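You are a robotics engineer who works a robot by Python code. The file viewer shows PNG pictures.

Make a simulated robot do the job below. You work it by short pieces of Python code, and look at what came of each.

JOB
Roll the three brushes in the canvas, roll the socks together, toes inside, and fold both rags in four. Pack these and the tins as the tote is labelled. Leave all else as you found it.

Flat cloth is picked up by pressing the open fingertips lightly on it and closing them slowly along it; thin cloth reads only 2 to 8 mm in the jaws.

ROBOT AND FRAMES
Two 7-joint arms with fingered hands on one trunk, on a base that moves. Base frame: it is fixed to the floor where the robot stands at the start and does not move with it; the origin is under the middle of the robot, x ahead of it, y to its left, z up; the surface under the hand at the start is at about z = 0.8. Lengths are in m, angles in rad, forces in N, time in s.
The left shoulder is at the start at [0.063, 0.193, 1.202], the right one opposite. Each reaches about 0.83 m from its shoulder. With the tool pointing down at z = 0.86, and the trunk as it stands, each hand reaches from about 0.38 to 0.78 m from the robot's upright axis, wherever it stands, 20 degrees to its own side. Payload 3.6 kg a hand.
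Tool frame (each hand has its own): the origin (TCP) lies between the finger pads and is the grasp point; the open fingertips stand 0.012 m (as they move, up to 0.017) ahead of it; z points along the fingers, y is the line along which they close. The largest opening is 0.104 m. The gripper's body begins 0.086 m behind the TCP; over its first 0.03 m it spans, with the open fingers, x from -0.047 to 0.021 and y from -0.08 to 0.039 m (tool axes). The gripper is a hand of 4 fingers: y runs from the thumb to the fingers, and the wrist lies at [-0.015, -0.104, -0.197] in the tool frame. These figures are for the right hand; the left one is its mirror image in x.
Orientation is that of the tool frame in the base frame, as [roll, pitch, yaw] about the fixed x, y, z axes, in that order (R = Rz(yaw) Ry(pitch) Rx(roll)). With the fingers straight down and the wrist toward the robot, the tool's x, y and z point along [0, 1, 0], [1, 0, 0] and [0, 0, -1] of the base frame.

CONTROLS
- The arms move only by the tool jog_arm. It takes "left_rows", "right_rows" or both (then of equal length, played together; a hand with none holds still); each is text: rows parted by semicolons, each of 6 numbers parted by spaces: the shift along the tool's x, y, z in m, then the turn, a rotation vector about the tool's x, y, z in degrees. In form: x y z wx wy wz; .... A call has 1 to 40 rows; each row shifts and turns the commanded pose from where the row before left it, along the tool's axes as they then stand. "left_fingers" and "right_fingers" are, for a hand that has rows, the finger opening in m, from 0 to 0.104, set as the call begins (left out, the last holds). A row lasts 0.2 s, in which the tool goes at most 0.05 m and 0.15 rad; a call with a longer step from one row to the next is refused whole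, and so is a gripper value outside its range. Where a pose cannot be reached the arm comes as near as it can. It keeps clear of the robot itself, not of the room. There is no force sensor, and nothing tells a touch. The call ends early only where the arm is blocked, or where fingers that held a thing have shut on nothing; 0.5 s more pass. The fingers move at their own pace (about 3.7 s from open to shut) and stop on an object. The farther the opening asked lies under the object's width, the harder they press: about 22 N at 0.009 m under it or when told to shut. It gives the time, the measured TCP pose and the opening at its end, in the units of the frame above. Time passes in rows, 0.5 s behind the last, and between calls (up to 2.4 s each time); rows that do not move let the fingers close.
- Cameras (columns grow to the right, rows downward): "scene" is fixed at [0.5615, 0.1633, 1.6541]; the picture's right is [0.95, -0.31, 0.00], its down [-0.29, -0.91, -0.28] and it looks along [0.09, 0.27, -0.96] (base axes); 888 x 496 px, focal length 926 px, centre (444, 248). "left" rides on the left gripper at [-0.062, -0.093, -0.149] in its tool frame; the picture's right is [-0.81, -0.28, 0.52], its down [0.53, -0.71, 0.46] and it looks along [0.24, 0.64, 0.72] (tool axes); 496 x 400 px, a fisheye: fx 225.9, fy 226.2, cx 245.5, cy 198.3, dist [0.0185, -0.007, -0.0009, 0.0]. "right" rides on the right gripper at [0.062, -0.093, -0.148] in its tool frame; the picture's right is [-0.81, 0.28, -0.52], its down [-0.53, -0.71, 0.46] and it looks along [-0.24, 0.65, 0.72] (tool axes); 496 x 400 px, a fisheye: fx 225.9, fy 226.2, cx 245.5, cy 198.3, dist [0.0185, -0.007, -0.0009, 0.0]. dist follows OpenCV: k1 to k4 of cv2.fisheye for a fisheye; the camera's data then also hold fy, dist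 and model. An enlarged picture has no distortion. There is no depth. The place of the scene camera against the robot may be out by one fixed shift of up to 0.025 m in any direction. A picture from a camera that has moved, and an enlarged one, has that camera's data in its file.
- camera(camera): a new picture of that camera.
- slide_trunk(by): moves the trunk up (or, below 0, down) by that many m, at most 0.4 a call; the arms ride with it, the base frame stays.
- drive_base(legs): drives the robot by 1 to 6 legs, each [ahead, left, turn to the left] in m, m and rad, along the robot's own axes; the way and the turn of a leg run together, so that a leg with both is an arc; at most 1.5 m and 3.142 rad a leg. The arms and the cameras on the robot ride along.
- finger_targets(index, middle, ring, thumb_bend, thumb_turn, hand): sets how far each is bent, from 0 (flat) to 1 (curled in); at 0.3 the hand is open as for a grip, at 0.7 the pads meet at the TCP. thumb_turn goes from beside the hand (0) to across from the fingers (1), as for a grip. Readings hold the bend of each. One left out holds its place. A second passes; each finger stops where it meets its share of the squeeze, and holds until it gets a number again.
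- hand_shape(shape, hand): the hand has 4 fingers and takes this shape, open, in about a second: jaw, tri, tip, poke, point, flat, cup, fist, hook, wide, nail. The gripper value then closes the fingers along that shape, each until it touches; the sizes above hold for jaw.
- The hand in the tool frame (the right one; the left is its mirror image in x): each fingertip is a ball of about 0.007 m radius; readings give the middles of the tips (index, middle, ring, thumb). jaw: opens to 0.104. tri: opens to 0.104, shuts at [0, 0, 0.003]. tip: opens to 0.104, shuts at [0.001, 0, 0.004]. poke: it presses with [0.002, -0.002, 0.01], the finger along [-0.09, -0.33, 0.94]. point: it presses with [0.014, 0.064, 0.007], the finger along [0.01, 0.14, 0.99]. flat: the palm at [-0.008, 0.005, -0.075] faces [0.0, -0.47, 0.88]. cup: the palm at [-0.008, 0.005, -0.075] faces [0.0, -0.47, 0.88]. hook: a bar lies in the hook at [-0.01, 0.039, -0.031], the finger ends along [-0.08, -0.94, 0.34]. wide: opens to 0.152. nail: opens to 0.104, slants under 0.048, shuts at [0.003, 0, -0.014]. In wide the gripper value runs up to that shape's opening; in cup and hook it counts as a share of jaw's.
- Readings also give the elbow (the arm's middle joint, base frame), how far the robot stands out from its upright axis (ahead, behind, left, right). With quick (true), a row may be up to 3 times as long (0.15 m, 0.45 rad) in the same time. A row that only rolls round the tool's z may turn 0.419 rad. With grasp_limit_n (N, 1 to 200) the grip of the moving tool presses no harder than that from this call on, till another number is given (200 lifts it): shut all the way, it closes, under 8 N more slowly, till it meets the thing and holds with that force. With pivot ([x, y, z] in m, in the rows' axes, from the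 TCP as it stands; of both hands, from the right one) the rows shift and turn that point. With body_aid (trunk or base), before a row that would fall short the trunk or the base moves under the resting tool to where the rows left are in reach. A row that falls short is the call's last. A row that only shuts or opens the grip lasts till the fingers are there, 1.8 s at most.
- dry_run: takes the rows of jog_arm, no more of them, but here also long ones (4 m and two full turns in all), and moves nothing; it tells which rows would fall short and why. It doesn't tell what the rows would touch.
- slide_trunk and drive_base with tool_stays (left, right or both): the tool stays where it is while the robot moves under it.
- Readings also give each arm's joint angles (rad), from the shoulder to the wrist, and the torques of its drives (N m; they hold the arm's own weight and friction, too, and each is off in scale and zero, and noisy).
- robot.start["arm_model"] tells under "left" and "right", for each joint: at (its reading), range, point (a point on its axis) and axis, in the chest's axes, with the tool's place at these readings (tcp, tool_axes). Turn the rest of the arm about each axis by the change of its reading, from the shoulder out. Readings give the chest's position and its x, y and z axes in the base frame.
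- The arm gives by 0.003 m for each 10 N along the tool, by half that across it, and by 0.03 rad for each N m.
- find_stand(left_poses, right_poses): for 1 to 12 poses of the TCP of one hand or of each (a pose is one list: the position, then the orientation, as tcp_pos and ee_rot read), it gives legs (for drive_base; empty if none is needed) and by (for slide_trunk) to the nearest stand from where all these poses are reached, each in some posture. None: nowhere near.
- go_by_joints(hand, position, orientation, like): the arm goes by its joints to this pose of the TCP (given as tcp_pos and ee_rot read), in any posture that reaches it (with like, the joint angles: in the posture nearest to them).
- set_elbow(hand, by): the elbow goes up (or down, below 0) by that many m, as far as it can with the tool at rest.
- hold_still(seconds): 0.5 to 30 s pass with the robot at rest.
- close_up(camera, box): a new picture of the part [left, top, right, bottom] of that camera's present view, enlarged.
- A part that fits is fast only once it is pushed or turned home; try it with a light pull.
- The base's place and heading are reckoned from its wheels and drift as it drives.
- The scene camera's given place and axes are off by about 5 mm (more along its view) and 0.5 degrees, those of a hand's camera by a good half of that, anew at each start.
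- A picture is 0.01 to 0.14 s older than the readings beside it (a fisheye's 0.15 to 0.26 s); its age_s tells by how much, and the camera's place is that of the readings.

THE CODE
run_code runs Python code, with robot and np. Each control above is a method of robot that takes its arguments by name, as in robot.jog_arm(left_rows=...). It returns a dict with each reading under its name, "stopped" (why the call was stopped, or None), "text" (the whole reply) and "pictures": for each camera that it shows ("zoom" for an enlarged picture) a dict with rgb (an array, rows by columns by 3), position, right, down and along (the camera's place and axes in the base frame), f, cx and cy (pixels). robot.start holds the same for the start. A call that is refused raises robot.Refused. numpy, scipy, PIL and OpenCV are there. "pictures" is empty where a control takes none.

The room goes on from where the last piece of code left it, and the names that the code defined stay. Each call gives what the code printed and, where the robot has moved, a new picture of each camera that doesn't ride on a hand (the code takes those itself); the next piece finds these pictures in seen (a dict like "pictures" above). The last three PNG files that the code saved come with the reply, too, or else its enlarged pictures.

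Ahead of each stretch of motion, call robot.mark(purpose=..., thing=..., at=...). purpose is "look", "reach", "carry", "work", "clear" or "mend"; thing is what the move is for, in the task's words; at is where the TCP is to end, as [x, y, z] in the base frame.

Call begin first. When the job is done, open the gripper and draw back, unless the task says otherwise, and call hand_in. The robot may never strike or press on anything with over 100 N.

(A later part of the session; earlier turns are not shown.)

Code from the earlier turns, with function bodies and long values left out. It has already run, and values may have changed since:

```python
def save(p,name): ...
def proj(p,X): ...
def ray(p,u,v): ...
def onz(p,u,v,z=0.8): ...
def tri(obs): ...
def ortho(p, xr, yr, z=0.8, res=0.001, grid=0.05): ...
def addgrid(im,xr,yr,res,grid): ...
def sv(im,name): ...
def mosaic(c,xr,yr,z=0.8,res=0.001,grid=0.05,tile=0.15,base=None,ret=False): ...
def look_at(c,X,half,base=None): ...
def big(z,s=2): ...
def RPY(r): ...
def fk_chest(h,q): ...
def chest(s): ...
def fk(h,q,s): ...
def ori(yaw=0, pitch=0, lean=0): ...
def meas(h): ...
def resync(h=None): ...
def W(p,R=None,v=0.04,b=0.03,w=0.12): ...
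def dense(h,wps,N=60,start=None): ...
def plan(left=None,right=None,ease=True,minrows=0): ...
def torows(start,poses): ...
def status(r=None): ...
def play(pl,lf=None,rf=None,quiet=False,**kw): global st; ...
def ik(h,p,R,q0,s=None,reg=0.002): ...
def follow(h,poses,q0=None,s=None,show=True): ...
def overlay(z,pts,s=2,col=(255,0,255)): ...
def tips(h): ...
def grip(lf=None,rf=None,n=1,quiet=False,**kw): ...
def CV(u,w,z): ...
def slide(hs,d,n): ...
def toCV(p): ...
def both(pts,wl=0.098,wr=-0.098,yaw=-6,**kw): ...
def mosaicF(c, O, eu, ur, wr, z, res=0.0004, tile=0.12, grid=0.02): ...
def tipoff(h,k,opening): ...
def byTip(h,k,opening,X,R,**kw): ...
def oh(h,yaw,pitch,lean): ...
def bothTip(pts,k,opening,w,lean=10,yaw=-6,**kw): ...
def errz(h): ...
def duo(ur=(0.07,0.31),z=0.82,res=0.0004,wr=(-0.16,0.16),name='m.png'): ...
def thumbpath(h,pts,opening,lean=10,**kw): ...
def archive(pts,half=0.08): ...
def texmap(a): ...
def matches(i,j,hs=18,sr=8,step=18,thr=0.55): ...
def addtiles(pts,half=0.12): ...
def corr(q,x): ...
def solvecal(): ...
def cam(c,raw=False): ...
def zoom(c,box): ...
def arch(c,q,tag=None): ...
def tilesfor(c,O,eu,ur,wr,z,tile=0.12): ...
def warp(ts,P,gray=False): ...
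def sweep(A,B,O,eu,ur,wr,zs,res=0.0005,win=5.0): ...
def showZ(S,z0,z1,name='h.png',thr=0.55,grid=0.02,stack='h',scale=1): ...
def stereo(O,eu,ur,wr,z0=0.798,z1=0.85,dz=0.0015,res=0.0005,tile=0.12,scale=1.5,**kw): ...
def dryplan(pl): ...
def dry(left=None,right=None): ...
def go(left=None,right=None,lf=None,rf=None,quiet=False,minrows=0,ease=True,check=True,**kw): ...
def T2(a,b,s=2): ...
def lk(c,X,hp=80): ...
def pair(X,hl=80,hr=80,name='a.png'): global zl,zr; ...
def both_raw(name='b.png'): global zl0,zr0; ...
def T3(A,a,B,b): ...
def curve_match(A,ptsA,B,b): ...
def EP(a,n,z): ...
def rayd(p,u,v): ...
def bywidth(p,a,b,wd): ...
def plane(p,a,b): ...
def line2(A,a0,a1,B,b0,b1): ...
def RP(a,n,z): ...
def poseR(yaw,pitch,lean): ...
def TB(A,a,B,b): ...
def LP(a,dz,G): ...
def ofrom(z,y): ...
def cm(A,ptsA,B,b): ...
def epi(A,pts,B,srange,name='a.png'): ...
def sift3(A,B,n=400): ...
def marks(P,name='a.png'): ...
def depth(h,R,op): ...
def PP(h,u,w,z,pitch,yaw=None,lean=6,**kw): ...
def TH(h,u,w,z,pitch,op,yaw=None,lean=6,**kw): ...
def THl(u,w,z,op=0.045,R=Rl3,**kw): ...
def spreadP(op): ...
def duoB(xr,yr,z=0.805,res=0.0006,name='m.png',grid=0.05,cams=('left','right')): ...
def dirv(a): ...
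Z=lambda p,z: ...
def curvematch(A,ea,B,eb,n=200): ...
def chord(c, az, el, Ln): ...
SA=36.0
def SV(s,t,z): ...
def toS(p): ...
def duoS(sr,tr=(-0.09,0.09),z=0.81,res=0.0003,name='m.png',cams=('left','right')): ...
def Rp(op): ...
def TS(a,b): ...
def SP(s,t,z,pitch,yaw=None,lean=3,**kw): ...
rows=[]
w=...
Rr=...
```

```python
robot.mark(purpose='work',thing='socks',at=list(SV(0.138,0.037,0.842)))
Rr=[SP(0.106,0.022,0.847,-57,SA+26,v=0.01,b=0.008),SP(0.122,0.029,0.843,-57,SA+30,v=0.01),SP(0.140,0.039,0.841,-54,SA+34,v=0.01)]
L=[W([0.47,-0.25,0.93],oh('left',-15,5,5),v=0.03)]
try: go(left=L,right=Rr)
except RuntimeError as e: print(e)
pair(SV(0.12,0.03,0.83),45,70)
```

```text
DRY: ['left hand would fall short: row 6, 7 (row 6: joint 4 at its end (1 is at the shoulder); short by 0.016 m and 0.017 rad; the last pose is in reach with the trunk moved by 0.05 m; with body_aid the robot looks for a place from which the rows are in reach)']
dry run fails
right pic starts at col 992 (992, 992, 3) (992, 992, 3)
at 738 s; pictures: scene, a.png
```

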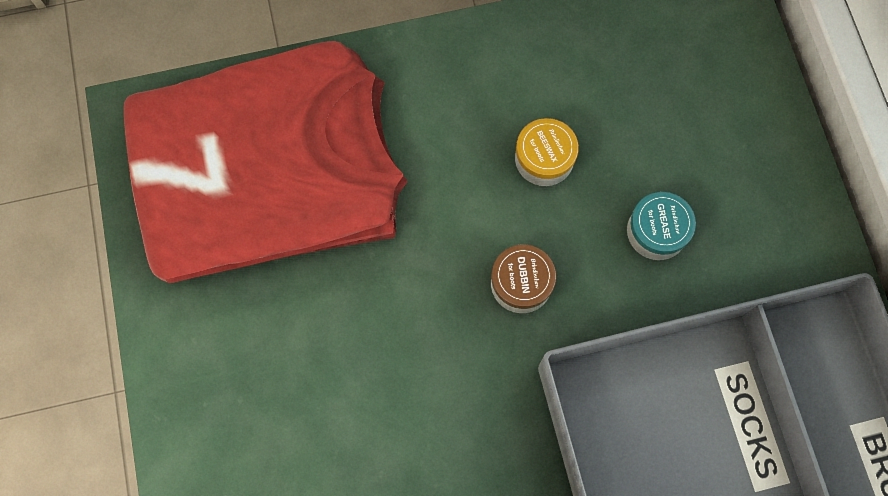

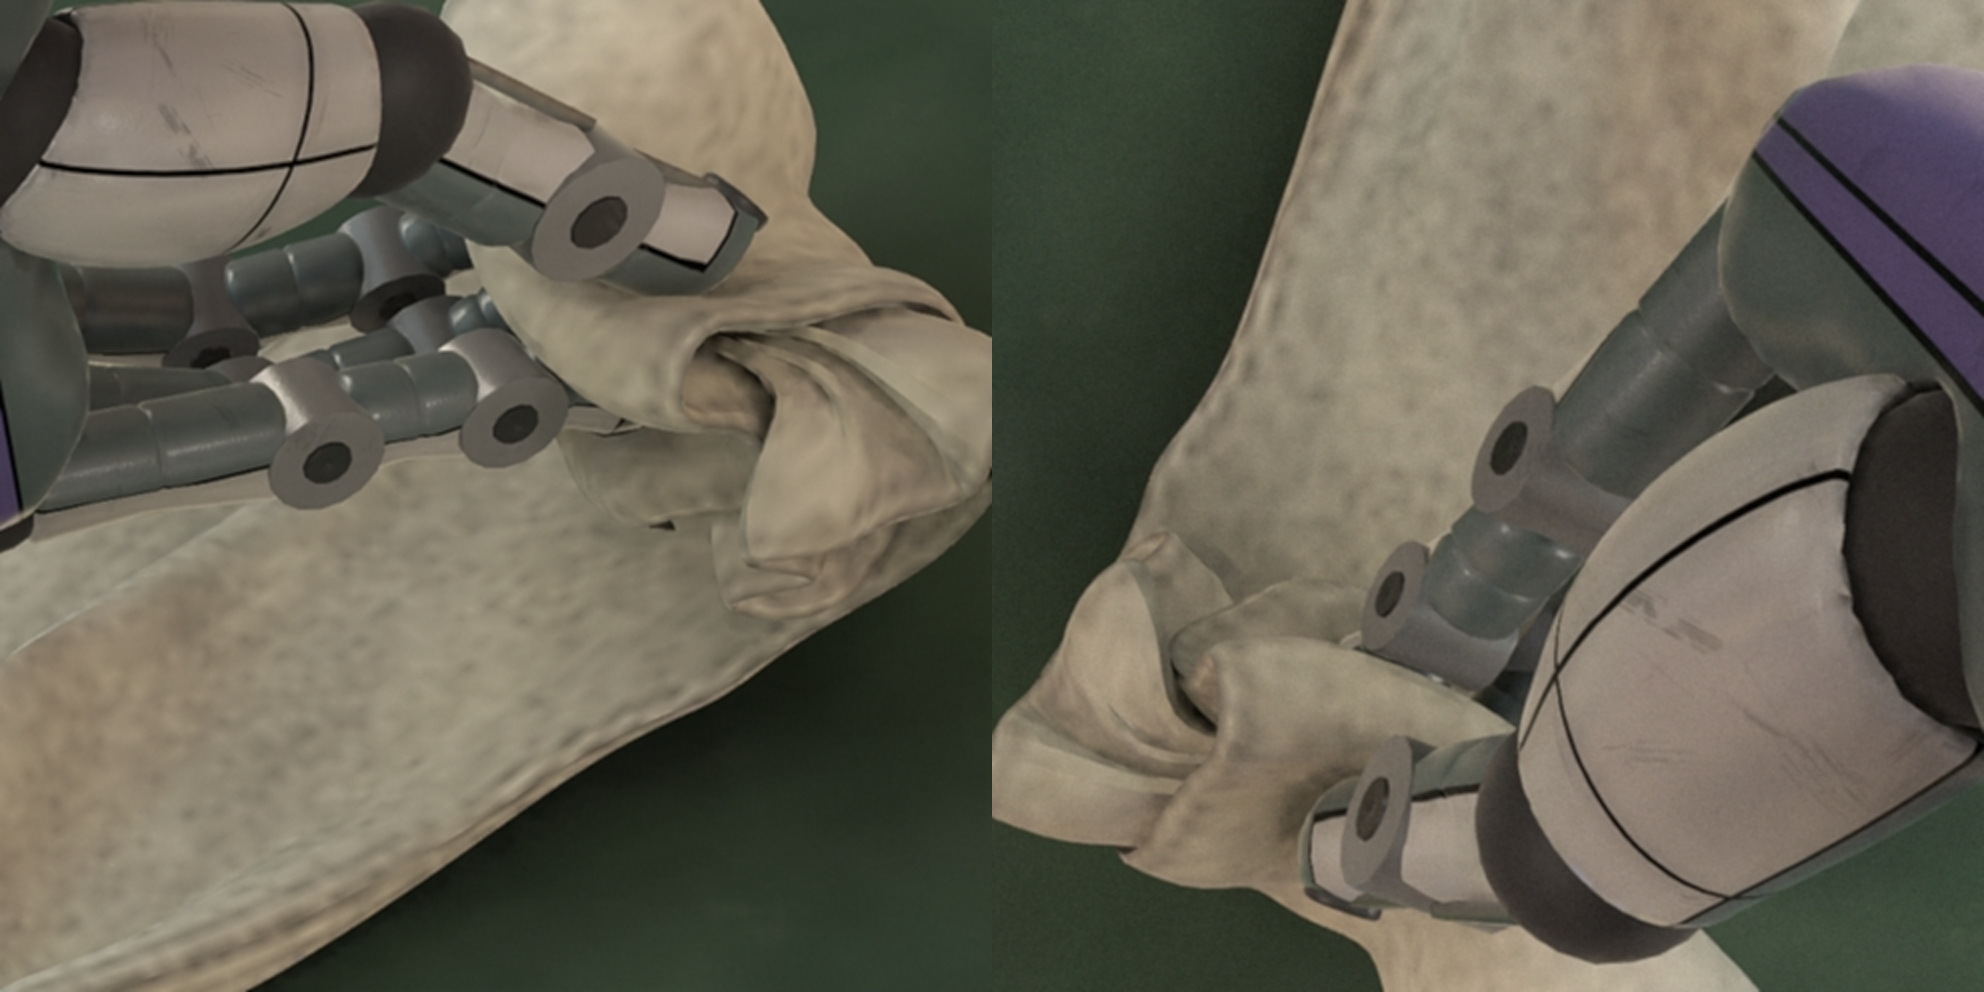

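```python
L=[W([0.52,-0.20,0.90],oh('left',-25,0,5),v=0.03)]
try: go(left=L,right=Rr)
except RuntimeError as e: print(e)
pair(SV(0.12,0.03,0.83),40,70)
```

```text
left: p=[ 0.5204 -0.2002  0.8998] err=[ 0.4 -0.2 -0.2]mm 0.1deg open=0.021 q=[ 1.19  1.44 -1.12  2.27  0.94 -0.78  0.69]
right: p=[ 0.5997 -0.4365  0.8436] err=[-0.8 -0.9  0.5]mm 0.2deg open=0.0 q=[ 1.71 -0.41 -1.61  0.21  1.28 -1.58 -0.62]
t 740.0 stopped None chest [0.1307, -0.407, 1.2108] base [0.0879, -0.405, -0.093]
right pic starts at col 992 (992, 992, 3) (992, 992, 3)
at 740 s; pictures: scene, a.png
```

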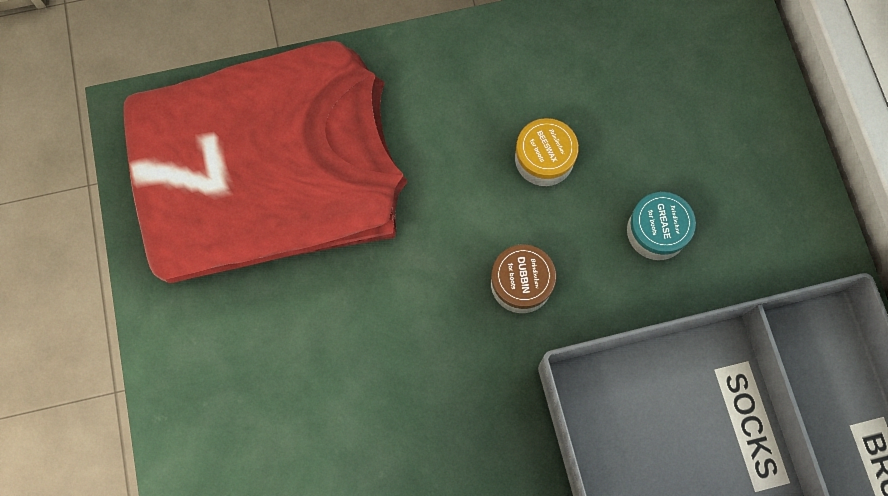

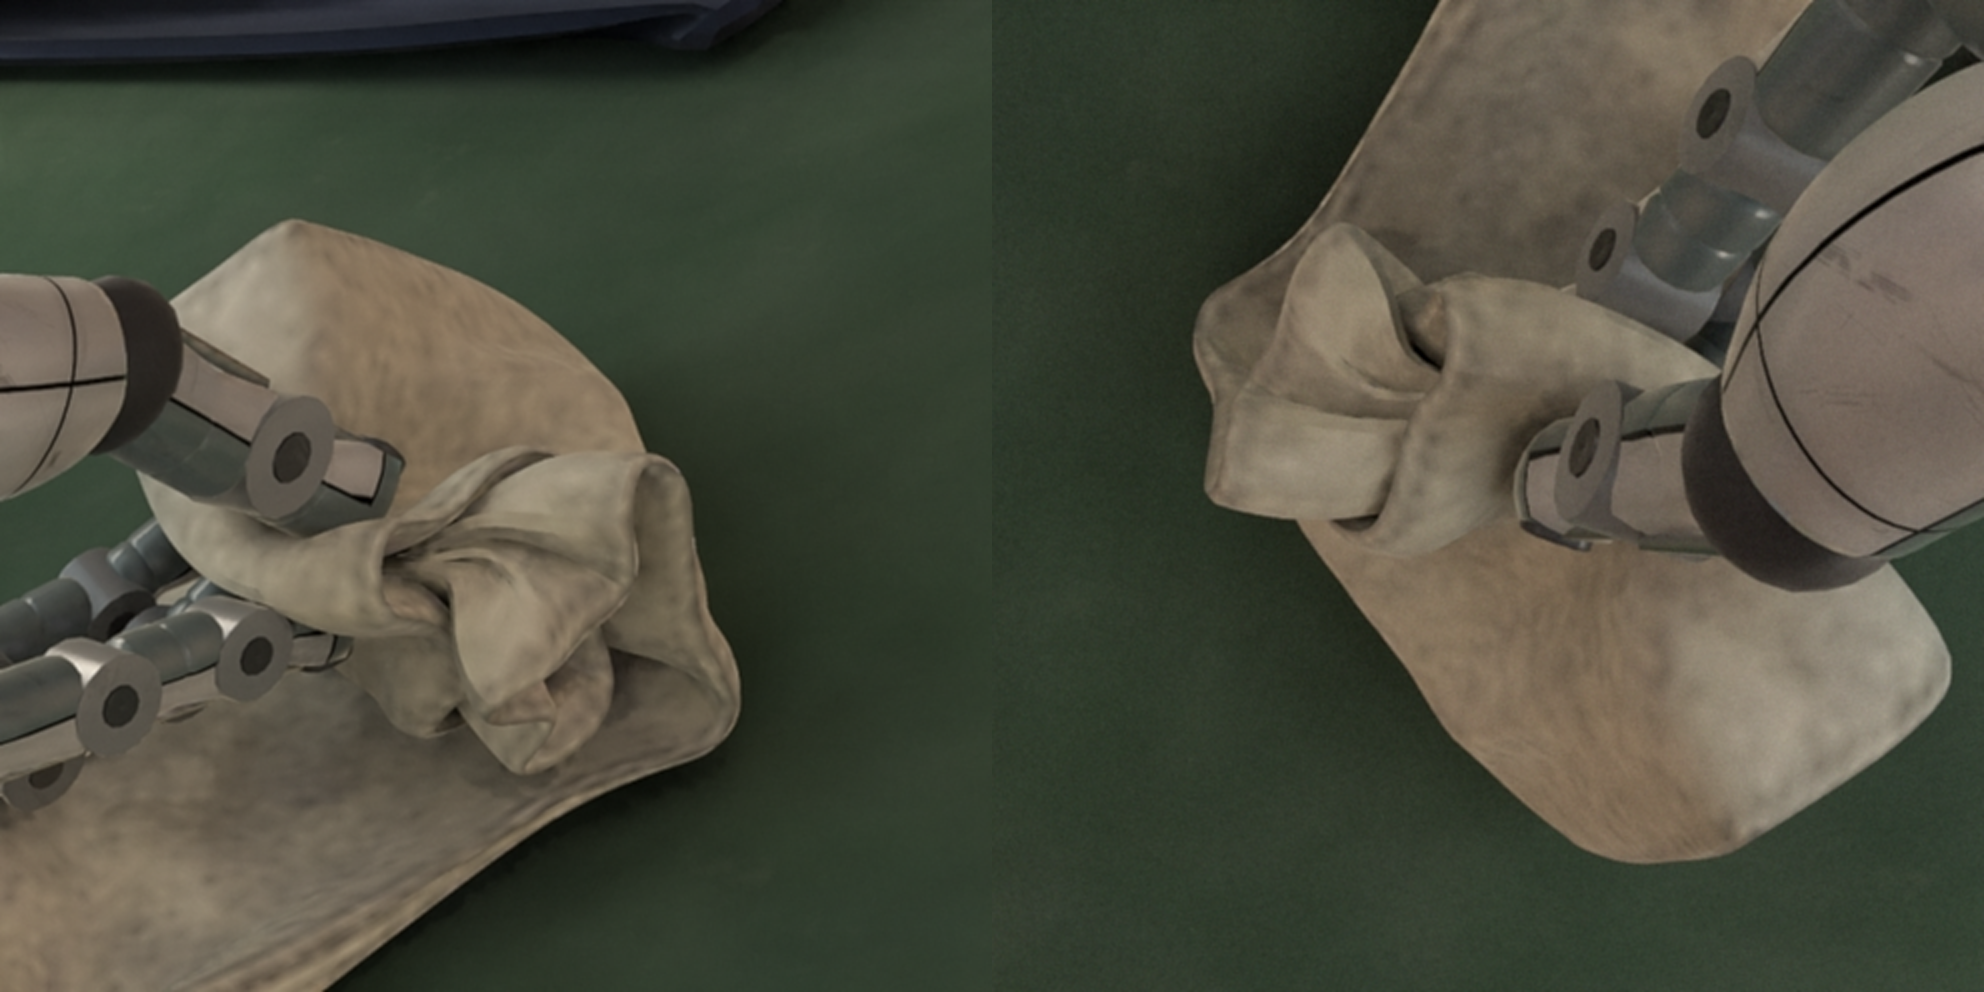

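```python
robot.mark(purpose='clear',thing='socks',at=list(SV(0.12,0.03,0.90)))
u=np.array([np.cos(np.radians(36)),np.sin(np.radians(36))])
A=[SP(0.144,0.042,0.840,-46,SA+35,v=0.008)]
B=[SP(0.163,0.056,0.843,-36,SA+36,v=0.010,b=0.008),SP(0.166,0.058,0.885,-12,SA+36,v=0.018,w=0.14),SP(0.125,0.03,0.905,28,SA+36,v=0.02,w=0.14)]
print(dry(None,A+B))
try:
    go(right=A,rf=0.018,minrows=3,quiet=True)
except RuntimeError as e: print(e)
go(right=B)
pair(SV(0.125,0.03,0.825),40,70)
duoS((0.04,0.32),tr=(-0.07,0.18),z=0.825,res=0.0004)
```

```text
True
left: p=[ 0.5202 -0.1999  0.8998] err=[ 0.2  0.1 -0.2]mm 0.1deg open=0.021 q=[ 1.19  1.44 -1.12  2.27  0.94 -0.78  0.69]
right: p=[ 0.5921 -0.4565  0.9086] err=[-0.1 -0.6  0.5]mm 0.2deg open=0.0174 q=[ 1.25  0.67 -0.99  1.59  1.88 -0.81 -0.97]
t 744.1 stopped None chest [0.1308, -0.4068, 1.211] base [0.0879, -0.405, -0.093]
right pic starts at col 992 (992, 992, 3) (992, 992, 3)
at 744 s; pictures: scene, a.png, m.png
```

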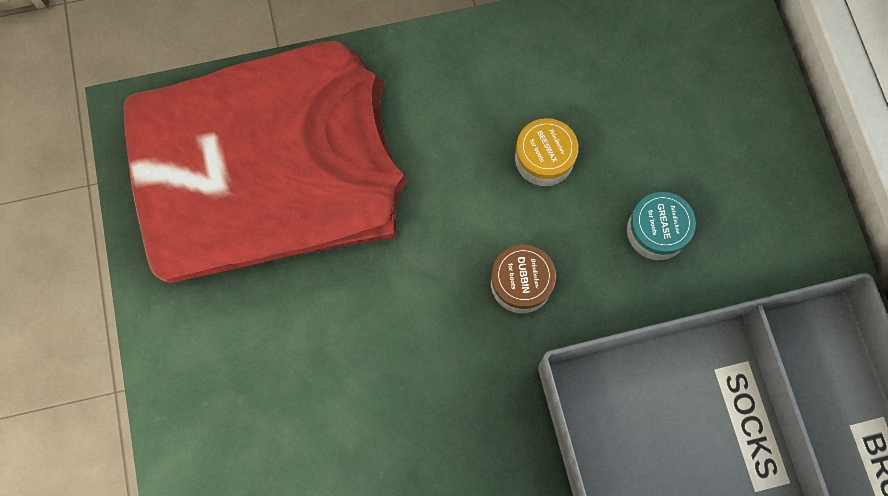

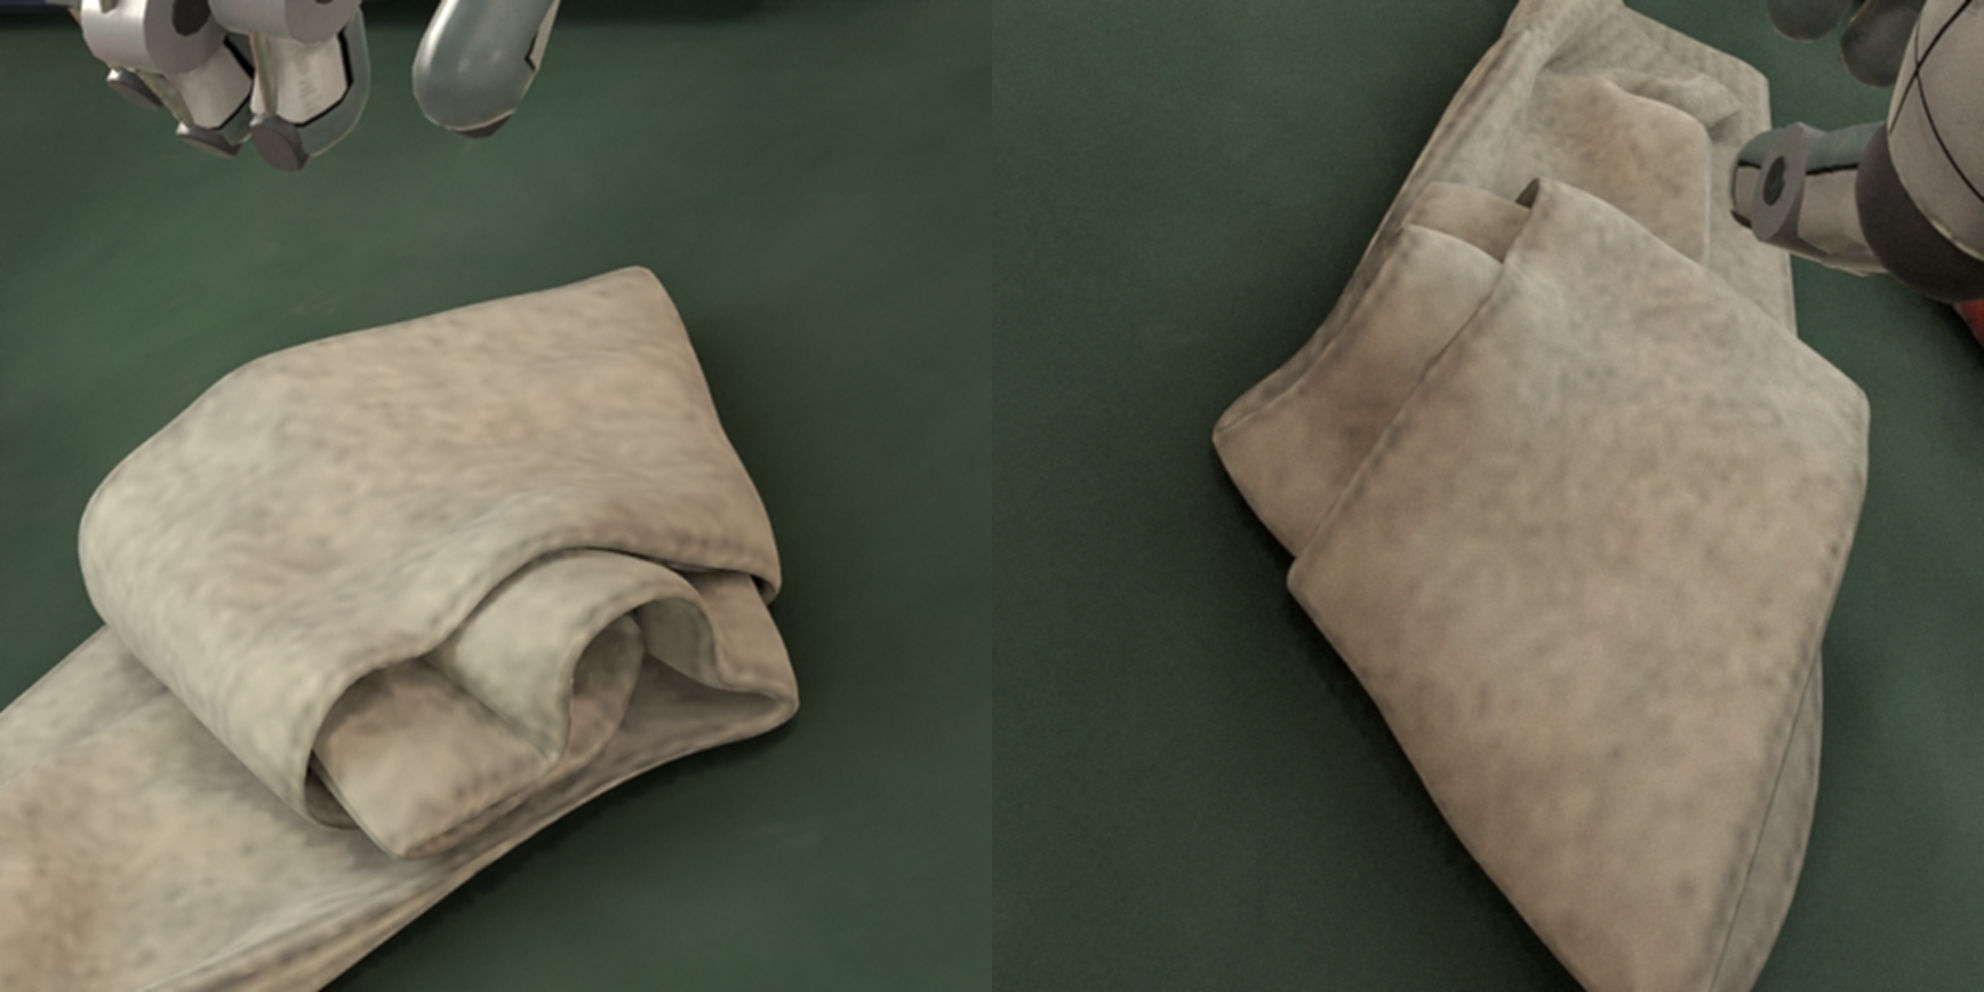

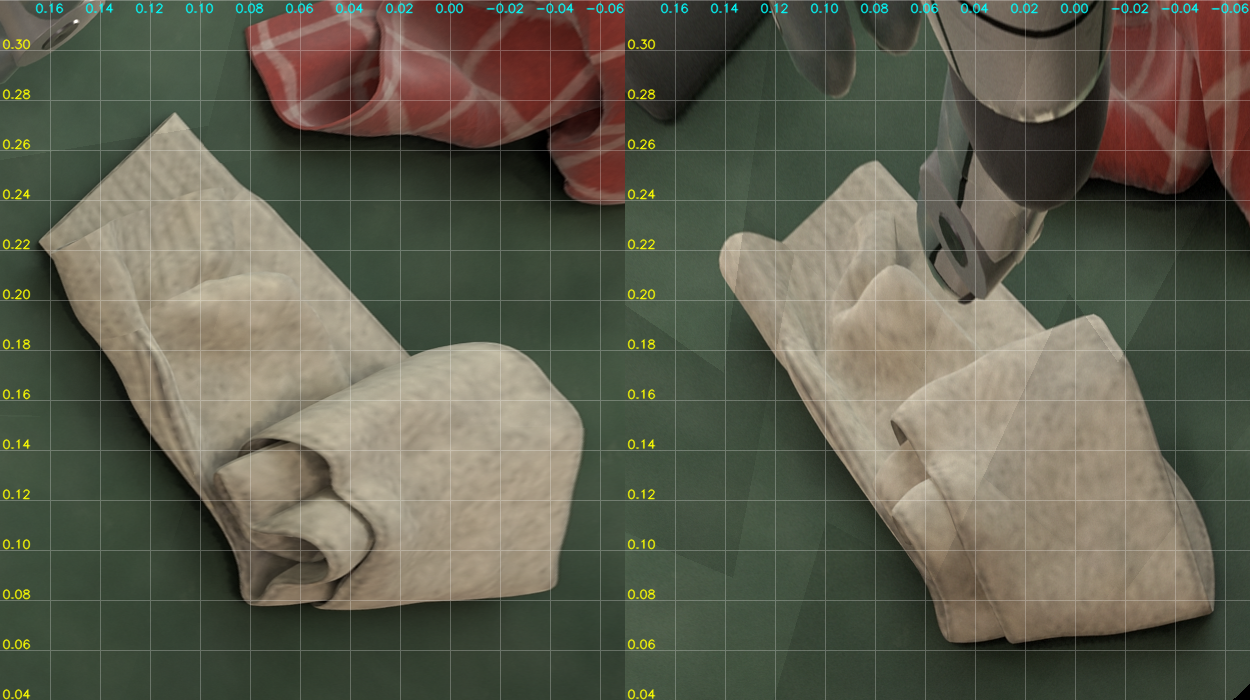

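```python
R1=oh('right',SA+23,-12,3)
w0=byTip('right','middle',0.10,SV(0.190,0.032,0.875),R1,v=0.025,b=0.012,w=0.14)
w1=byTip('right','middle',0.10,SV(0.184,0.030,0.824),R1,v=0.016,b=0.005)
w2=byTip('right','middle',0.10,SV(0.140,0.015,0.8215),R1,v=0.009)
for w in (w1,w2): print([toS(w['p']+w['R']@tipoff('right',k,0.10)) for k in ('index','middle','ring','thumb')])
robot.mark(purpose='work',thing='socks',at=list(w2['p']))
go(right=[w0,w1,w2],rf=0.10)
print([toS(t) for t in tips('right')])
pair(SV(0.11,0.02,0.825),40,80)
```

```text
[array([0.1775, 0.0457, 0.8249]), array([0.184, 0.03 , 0.824]), array([0.1913, 0.0144, 0.827 ]), array([ 0.0765, -0.0038,  0.8494])]
[array([0.1335, 0.0307, 0.8224]), array([0.14  , 0.015 , 0.8215]), array([ 0.1473, -0.0006,  0.8245]), array([ 0.0325, -0.0188,  0.8469])]
left: p=[ 0.5203 -0.1999  0.9   ] err=[0.3 0.1 0. ]mm 0.1deg open=0.021 q=[ 1.19  1.44 -1.12  2.27  0.94 -0.78  0.69]
right: p=[ 0.5748 -0.5002  0.8383] err=[-0.9 -0.8  0.4]mm 0.1deg open=0.0962 q=[ 1.54  0.59 -1.39  1.6   1.3  -1.08 -0.15]
t 747.6 stopped None chest [0.1308, -0.4069, 1.2106] base [0.0879, -0.405, -0.093]
[array([0.1325, 0.0302, 0.8234]), array([0.1387, 0.0147, 0.8222]), array([ 0.1456, -0.0012,  0.8252]), array([ 0.031 , -0.0185,  0.8483])]
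right pic starts at col 992 (992, 992, 3) (992, 992, 3)
at 748 s; pictures: scene, a.png
```

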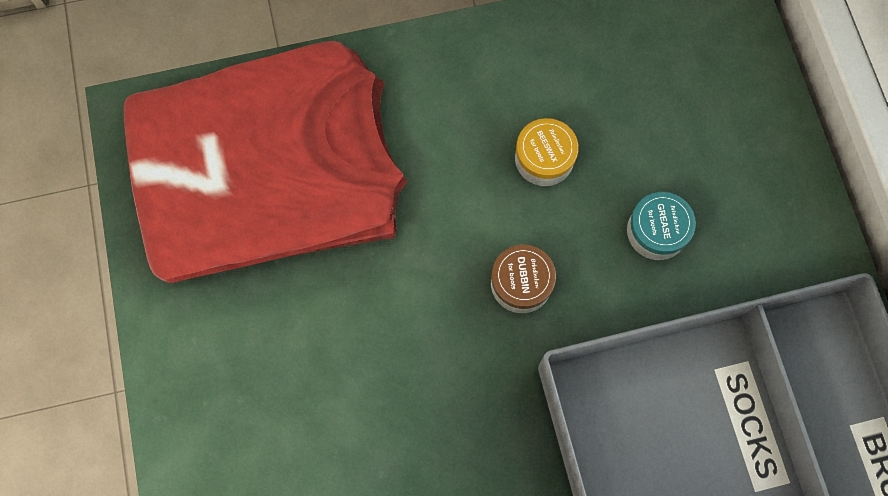

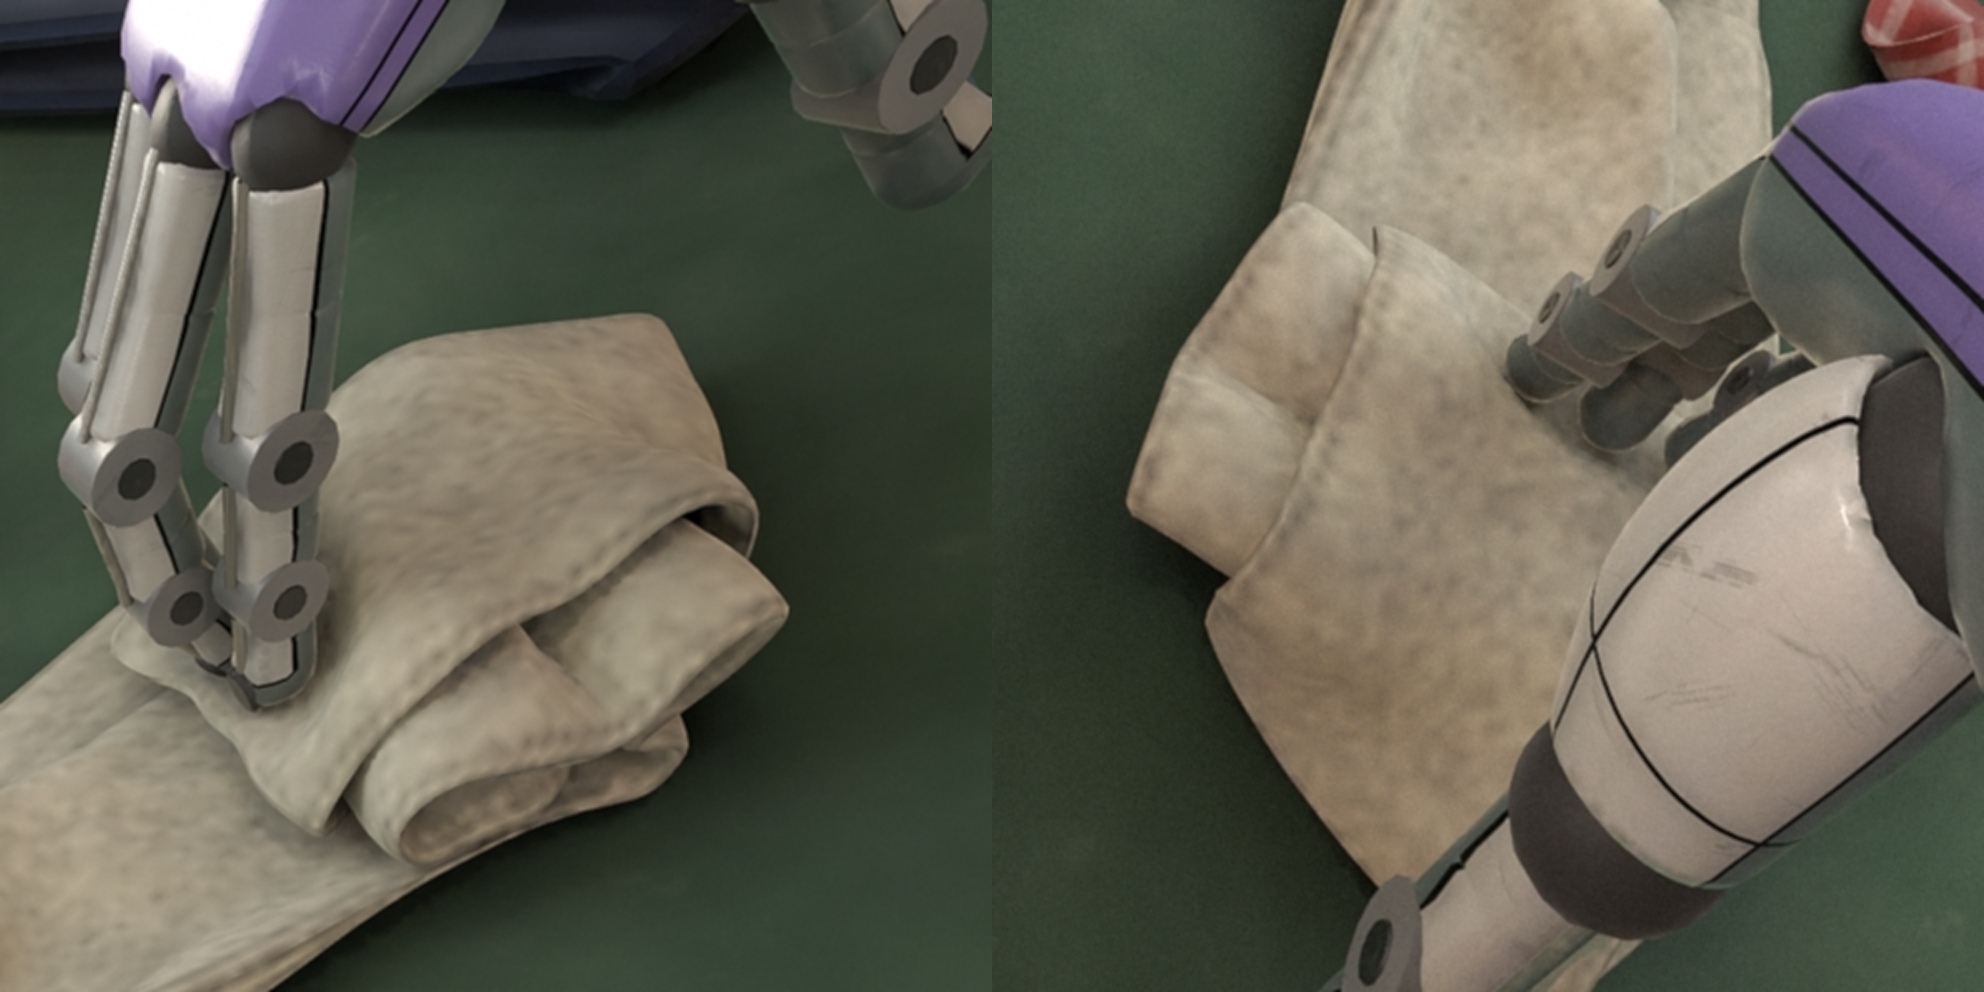

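```python
rows=[]
for k in range(1,11):
    f=k/10; op=max(0.10-0.0056*k,0.062)
    R=oh('right',SA+23-11*f,-12+45*f,3)
    Fp=SV(0.139-0.026*f,0.015-0.008*f,0.822+0.031*min(1,f*1.6))
    w=byTip('right','middle',op,Fp,R); rows.append((w['p'],w['R']))
    print(k,toS(w['p']+R@tipoff('right','thumb',op)),end=' ')
robot.mark(purpose='reach',thing='socks',at=list(w['p']))
print(dryplan({'right':rows}))
play({'right':rows},rf=0.062)
print([toS(t) for t in tips('right')])
pair(SV(0.10,0.02,0.825),40,70)
duoS((0.04,0.32),tr=(-0.07,0.18),z=0.82,res=0.0004)
```

```text
1 [ 0.0319 -0.016   0.8428] 2 [ 0.0331 -0.0132  0.8389] 3 [ 0.0351 -0.0102  0.8359] 4 [ 0.0377 -0.0073  0.8337] 5 [ 0.0409 -0.0044  0.8325] 6 [ 0.0445 -0.0016  0.8322] 7 [0.0474 0.0007 0.8288] 8 [0.0467 0.0018 0.8231] 9 [0.0465 0.0029 0.8176] 10 [0.0467 0.0041 0.8124] True
left: p=[ 0.5201 -0.2     0.9003] err=[0.1 0.  0.3]mm 0.1deg open=0.021 q=[ 1.19  1.44 -1.12  2.27  0.93 -0.78  0.69]
right: p=[ 0.5647 -0.4995  0.8369] err=[-0.3 -0.9  1. ]mm 0.3deg open=0.0615 q=[ 1.07  0.9  -1.22  1.8   1.72 -0.12 -0.77]
t 750.3 stopped None chest [0.1303, -0.407, 1.2116] base [0.0879, -0.4051, -0.093]
[array([0.1081, 0.0218, 0.8545]), array([0.1119, 0.0064, 0.8545]), array([ 0.1144, -0.0117,  0.8561]), array([0.0454, 0.0033, 0.813 ])]
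right pic starts at col 992 (992, 992, 3) (992, 992, 3)
at 750 s; pictures: scene, a.png, m.png
```

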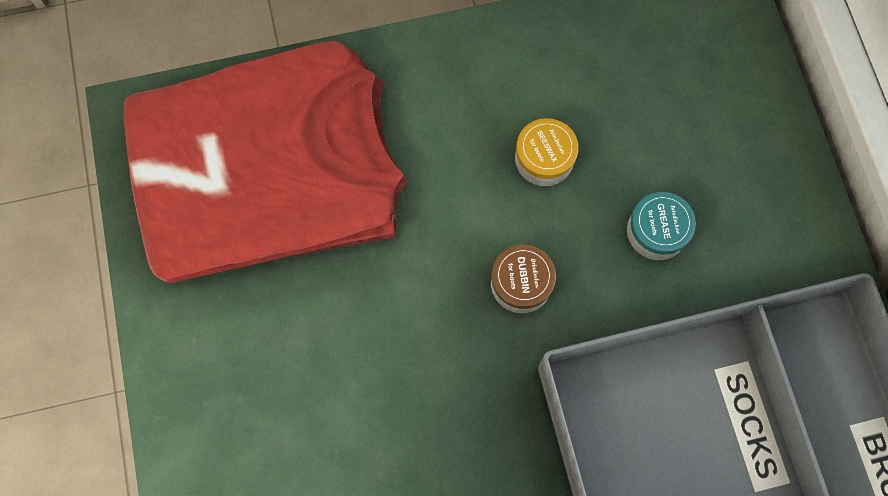

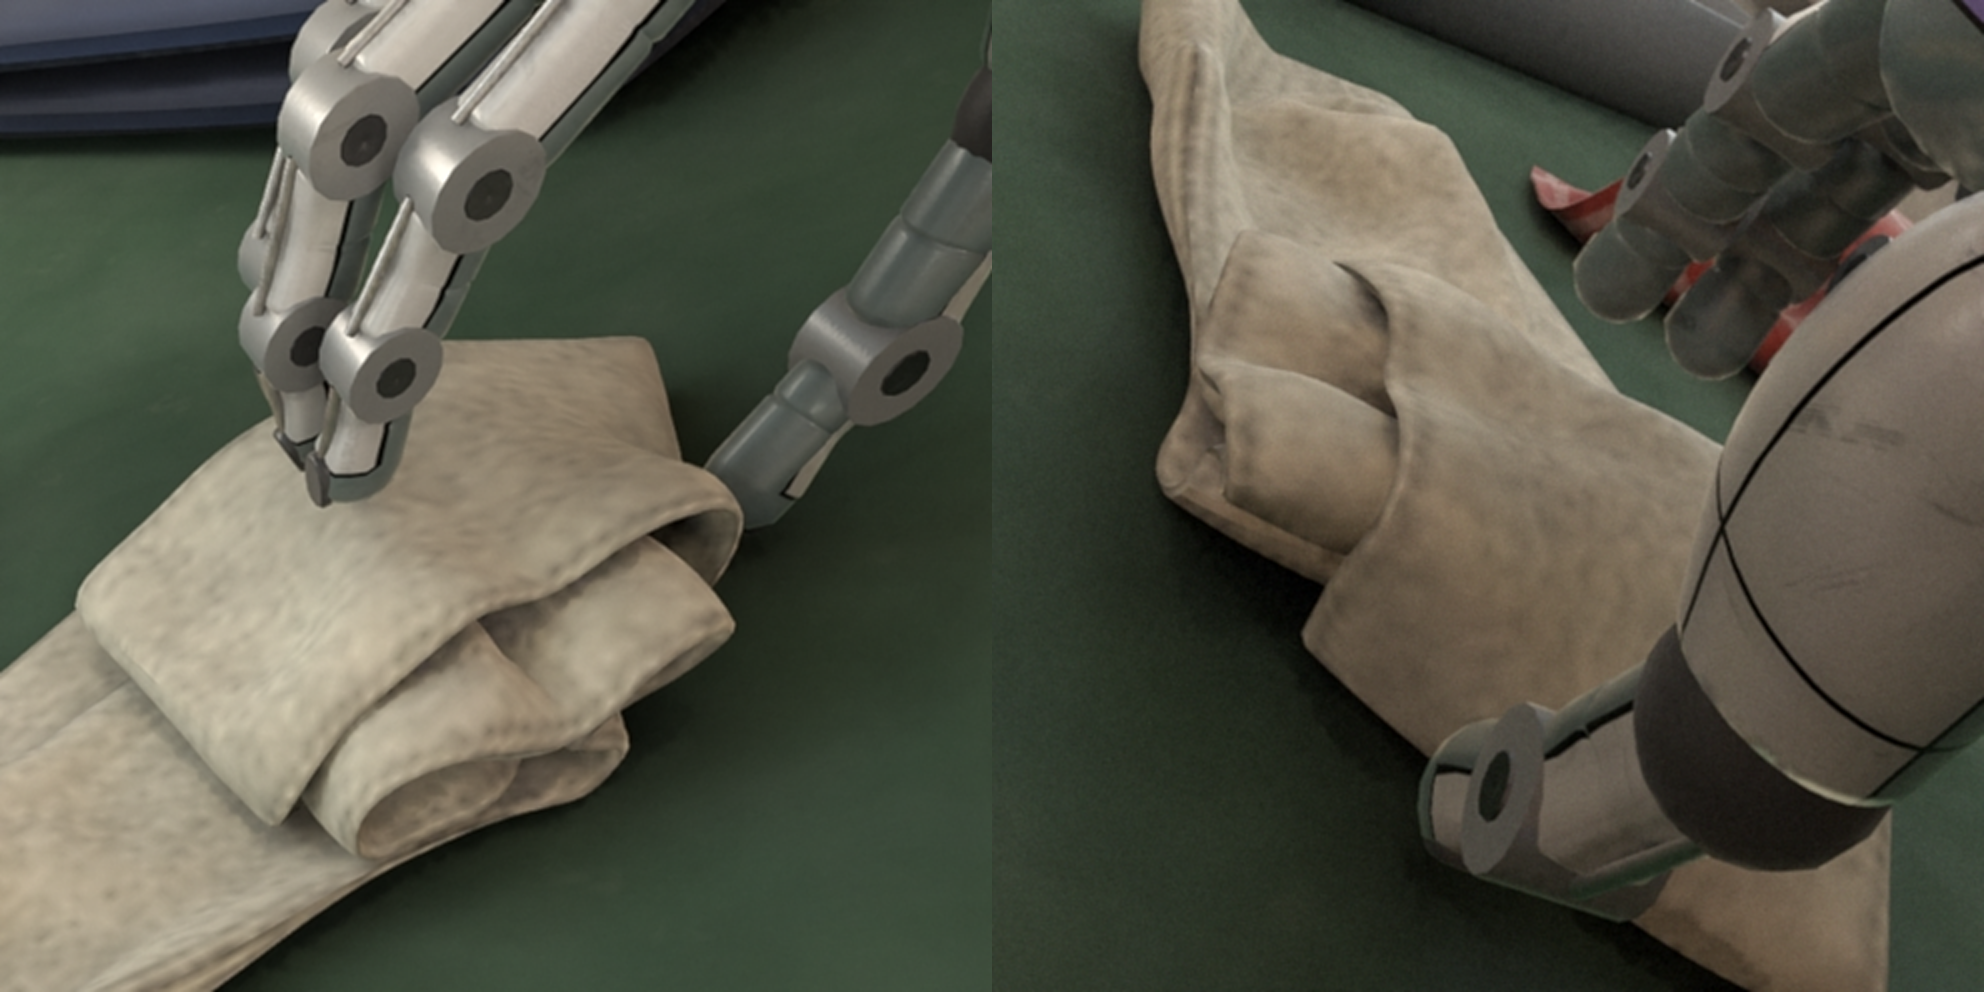

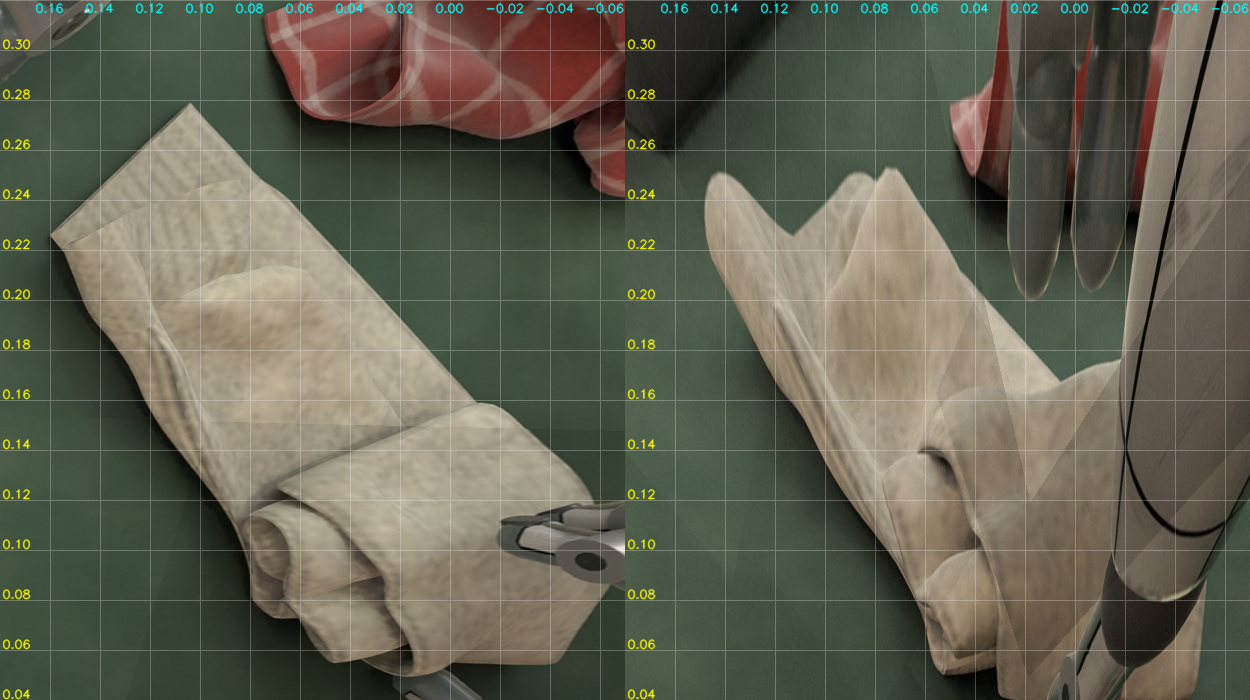

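```python
robot.mark(purpose='work',thing='socks',at=list(SV(0.103,0.013,0.822)))
go(right=[SP(0.090,0.012,0.826,33,SA+14,v=0.004,w=0.035),SP(0.105,0.016,0.8215,33,SA+17,v=0.004,w=0.035)],rf=0.0,ease=False,minrows=12,grasp_limit_n=15)
print([toS(t) for t in tips('right')])
pair(SV(0.10,0.02,0.825),40,70,'c.png')
robot.mark(purpose='work',thing='socks',at=list(SV(0.07,0.004,0.868)))
Rr=[SP(0.085,0.008,0.850,20,SA+20,v=0.016,w=0.12),SP(0.045,-0.012,0.868,-10,SA+28,v=0.016,w=0.12),SP(0.068,0.002,0.868,-56,SA+36,v=0.016,w=0.12)]
try: go(right=Rr)
except RuntimeError as e: print(e)
pair(SV(0.07,0.005,0.84),40,70)
duoS((0.0,0.28),tr=(-0.07,0.18),z=0.81,res=0.0004)
```

```text
left: p=[ 0.52   -0.2     0.9001] err=[0.  0.  0.1]mm 0.1deg open=0.021 q=[ 1.19  1.44 -1.12  2.27  0.93 -0.78  0.69]
right: p=[ 0.5824 -0.4801  0.8261] err=[-1.1 -1.1  1.7]mm 0.3deg open=0.0 q=[ 1.    0.76 -1.04  1.66  1.88 -0.32 -1.03]
t 753.1 stopped None chest [0.1303, -0.4069, 1.2115] base [0.0879, -0.405, -0.093]
[array([0.1049, 0.0225, 0.825 ]), array([0.1109, 0.007 , 0.8237]), array([ 0.1119, -0.0106,  0.8247]), array([0.0915, 0.0123, 0.8145])]
right pic starts at col 992 (992, 992, 3) (992, 992, 3)
left: p=[ 0.5203 -0.2001  0.9001] err=[ 0.3 -0.1  0.1]mm 0.1deg open=0.021 q=[ 1.2   1.44 -1.12  2.27  0.94 -0.78  0.69]
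right: p=[ 0.5638 -0.5085  0.8707] err=[-0.1 -0.8  0.7]mm 0.4deg open=0.0 q=[ 1.81  0.09 -1.71  1.11  1.4  -1.68 -0.26]
t 757.3 stopped None chest [0.1308, -0.407, 1.2106] base [0.0879, -0.4051, -0.093]
right pic starts at col 992 (992, 992, 3) (992, 992, 3)
at 758 s; pictures: scene, c.png, a.png, m.png
```

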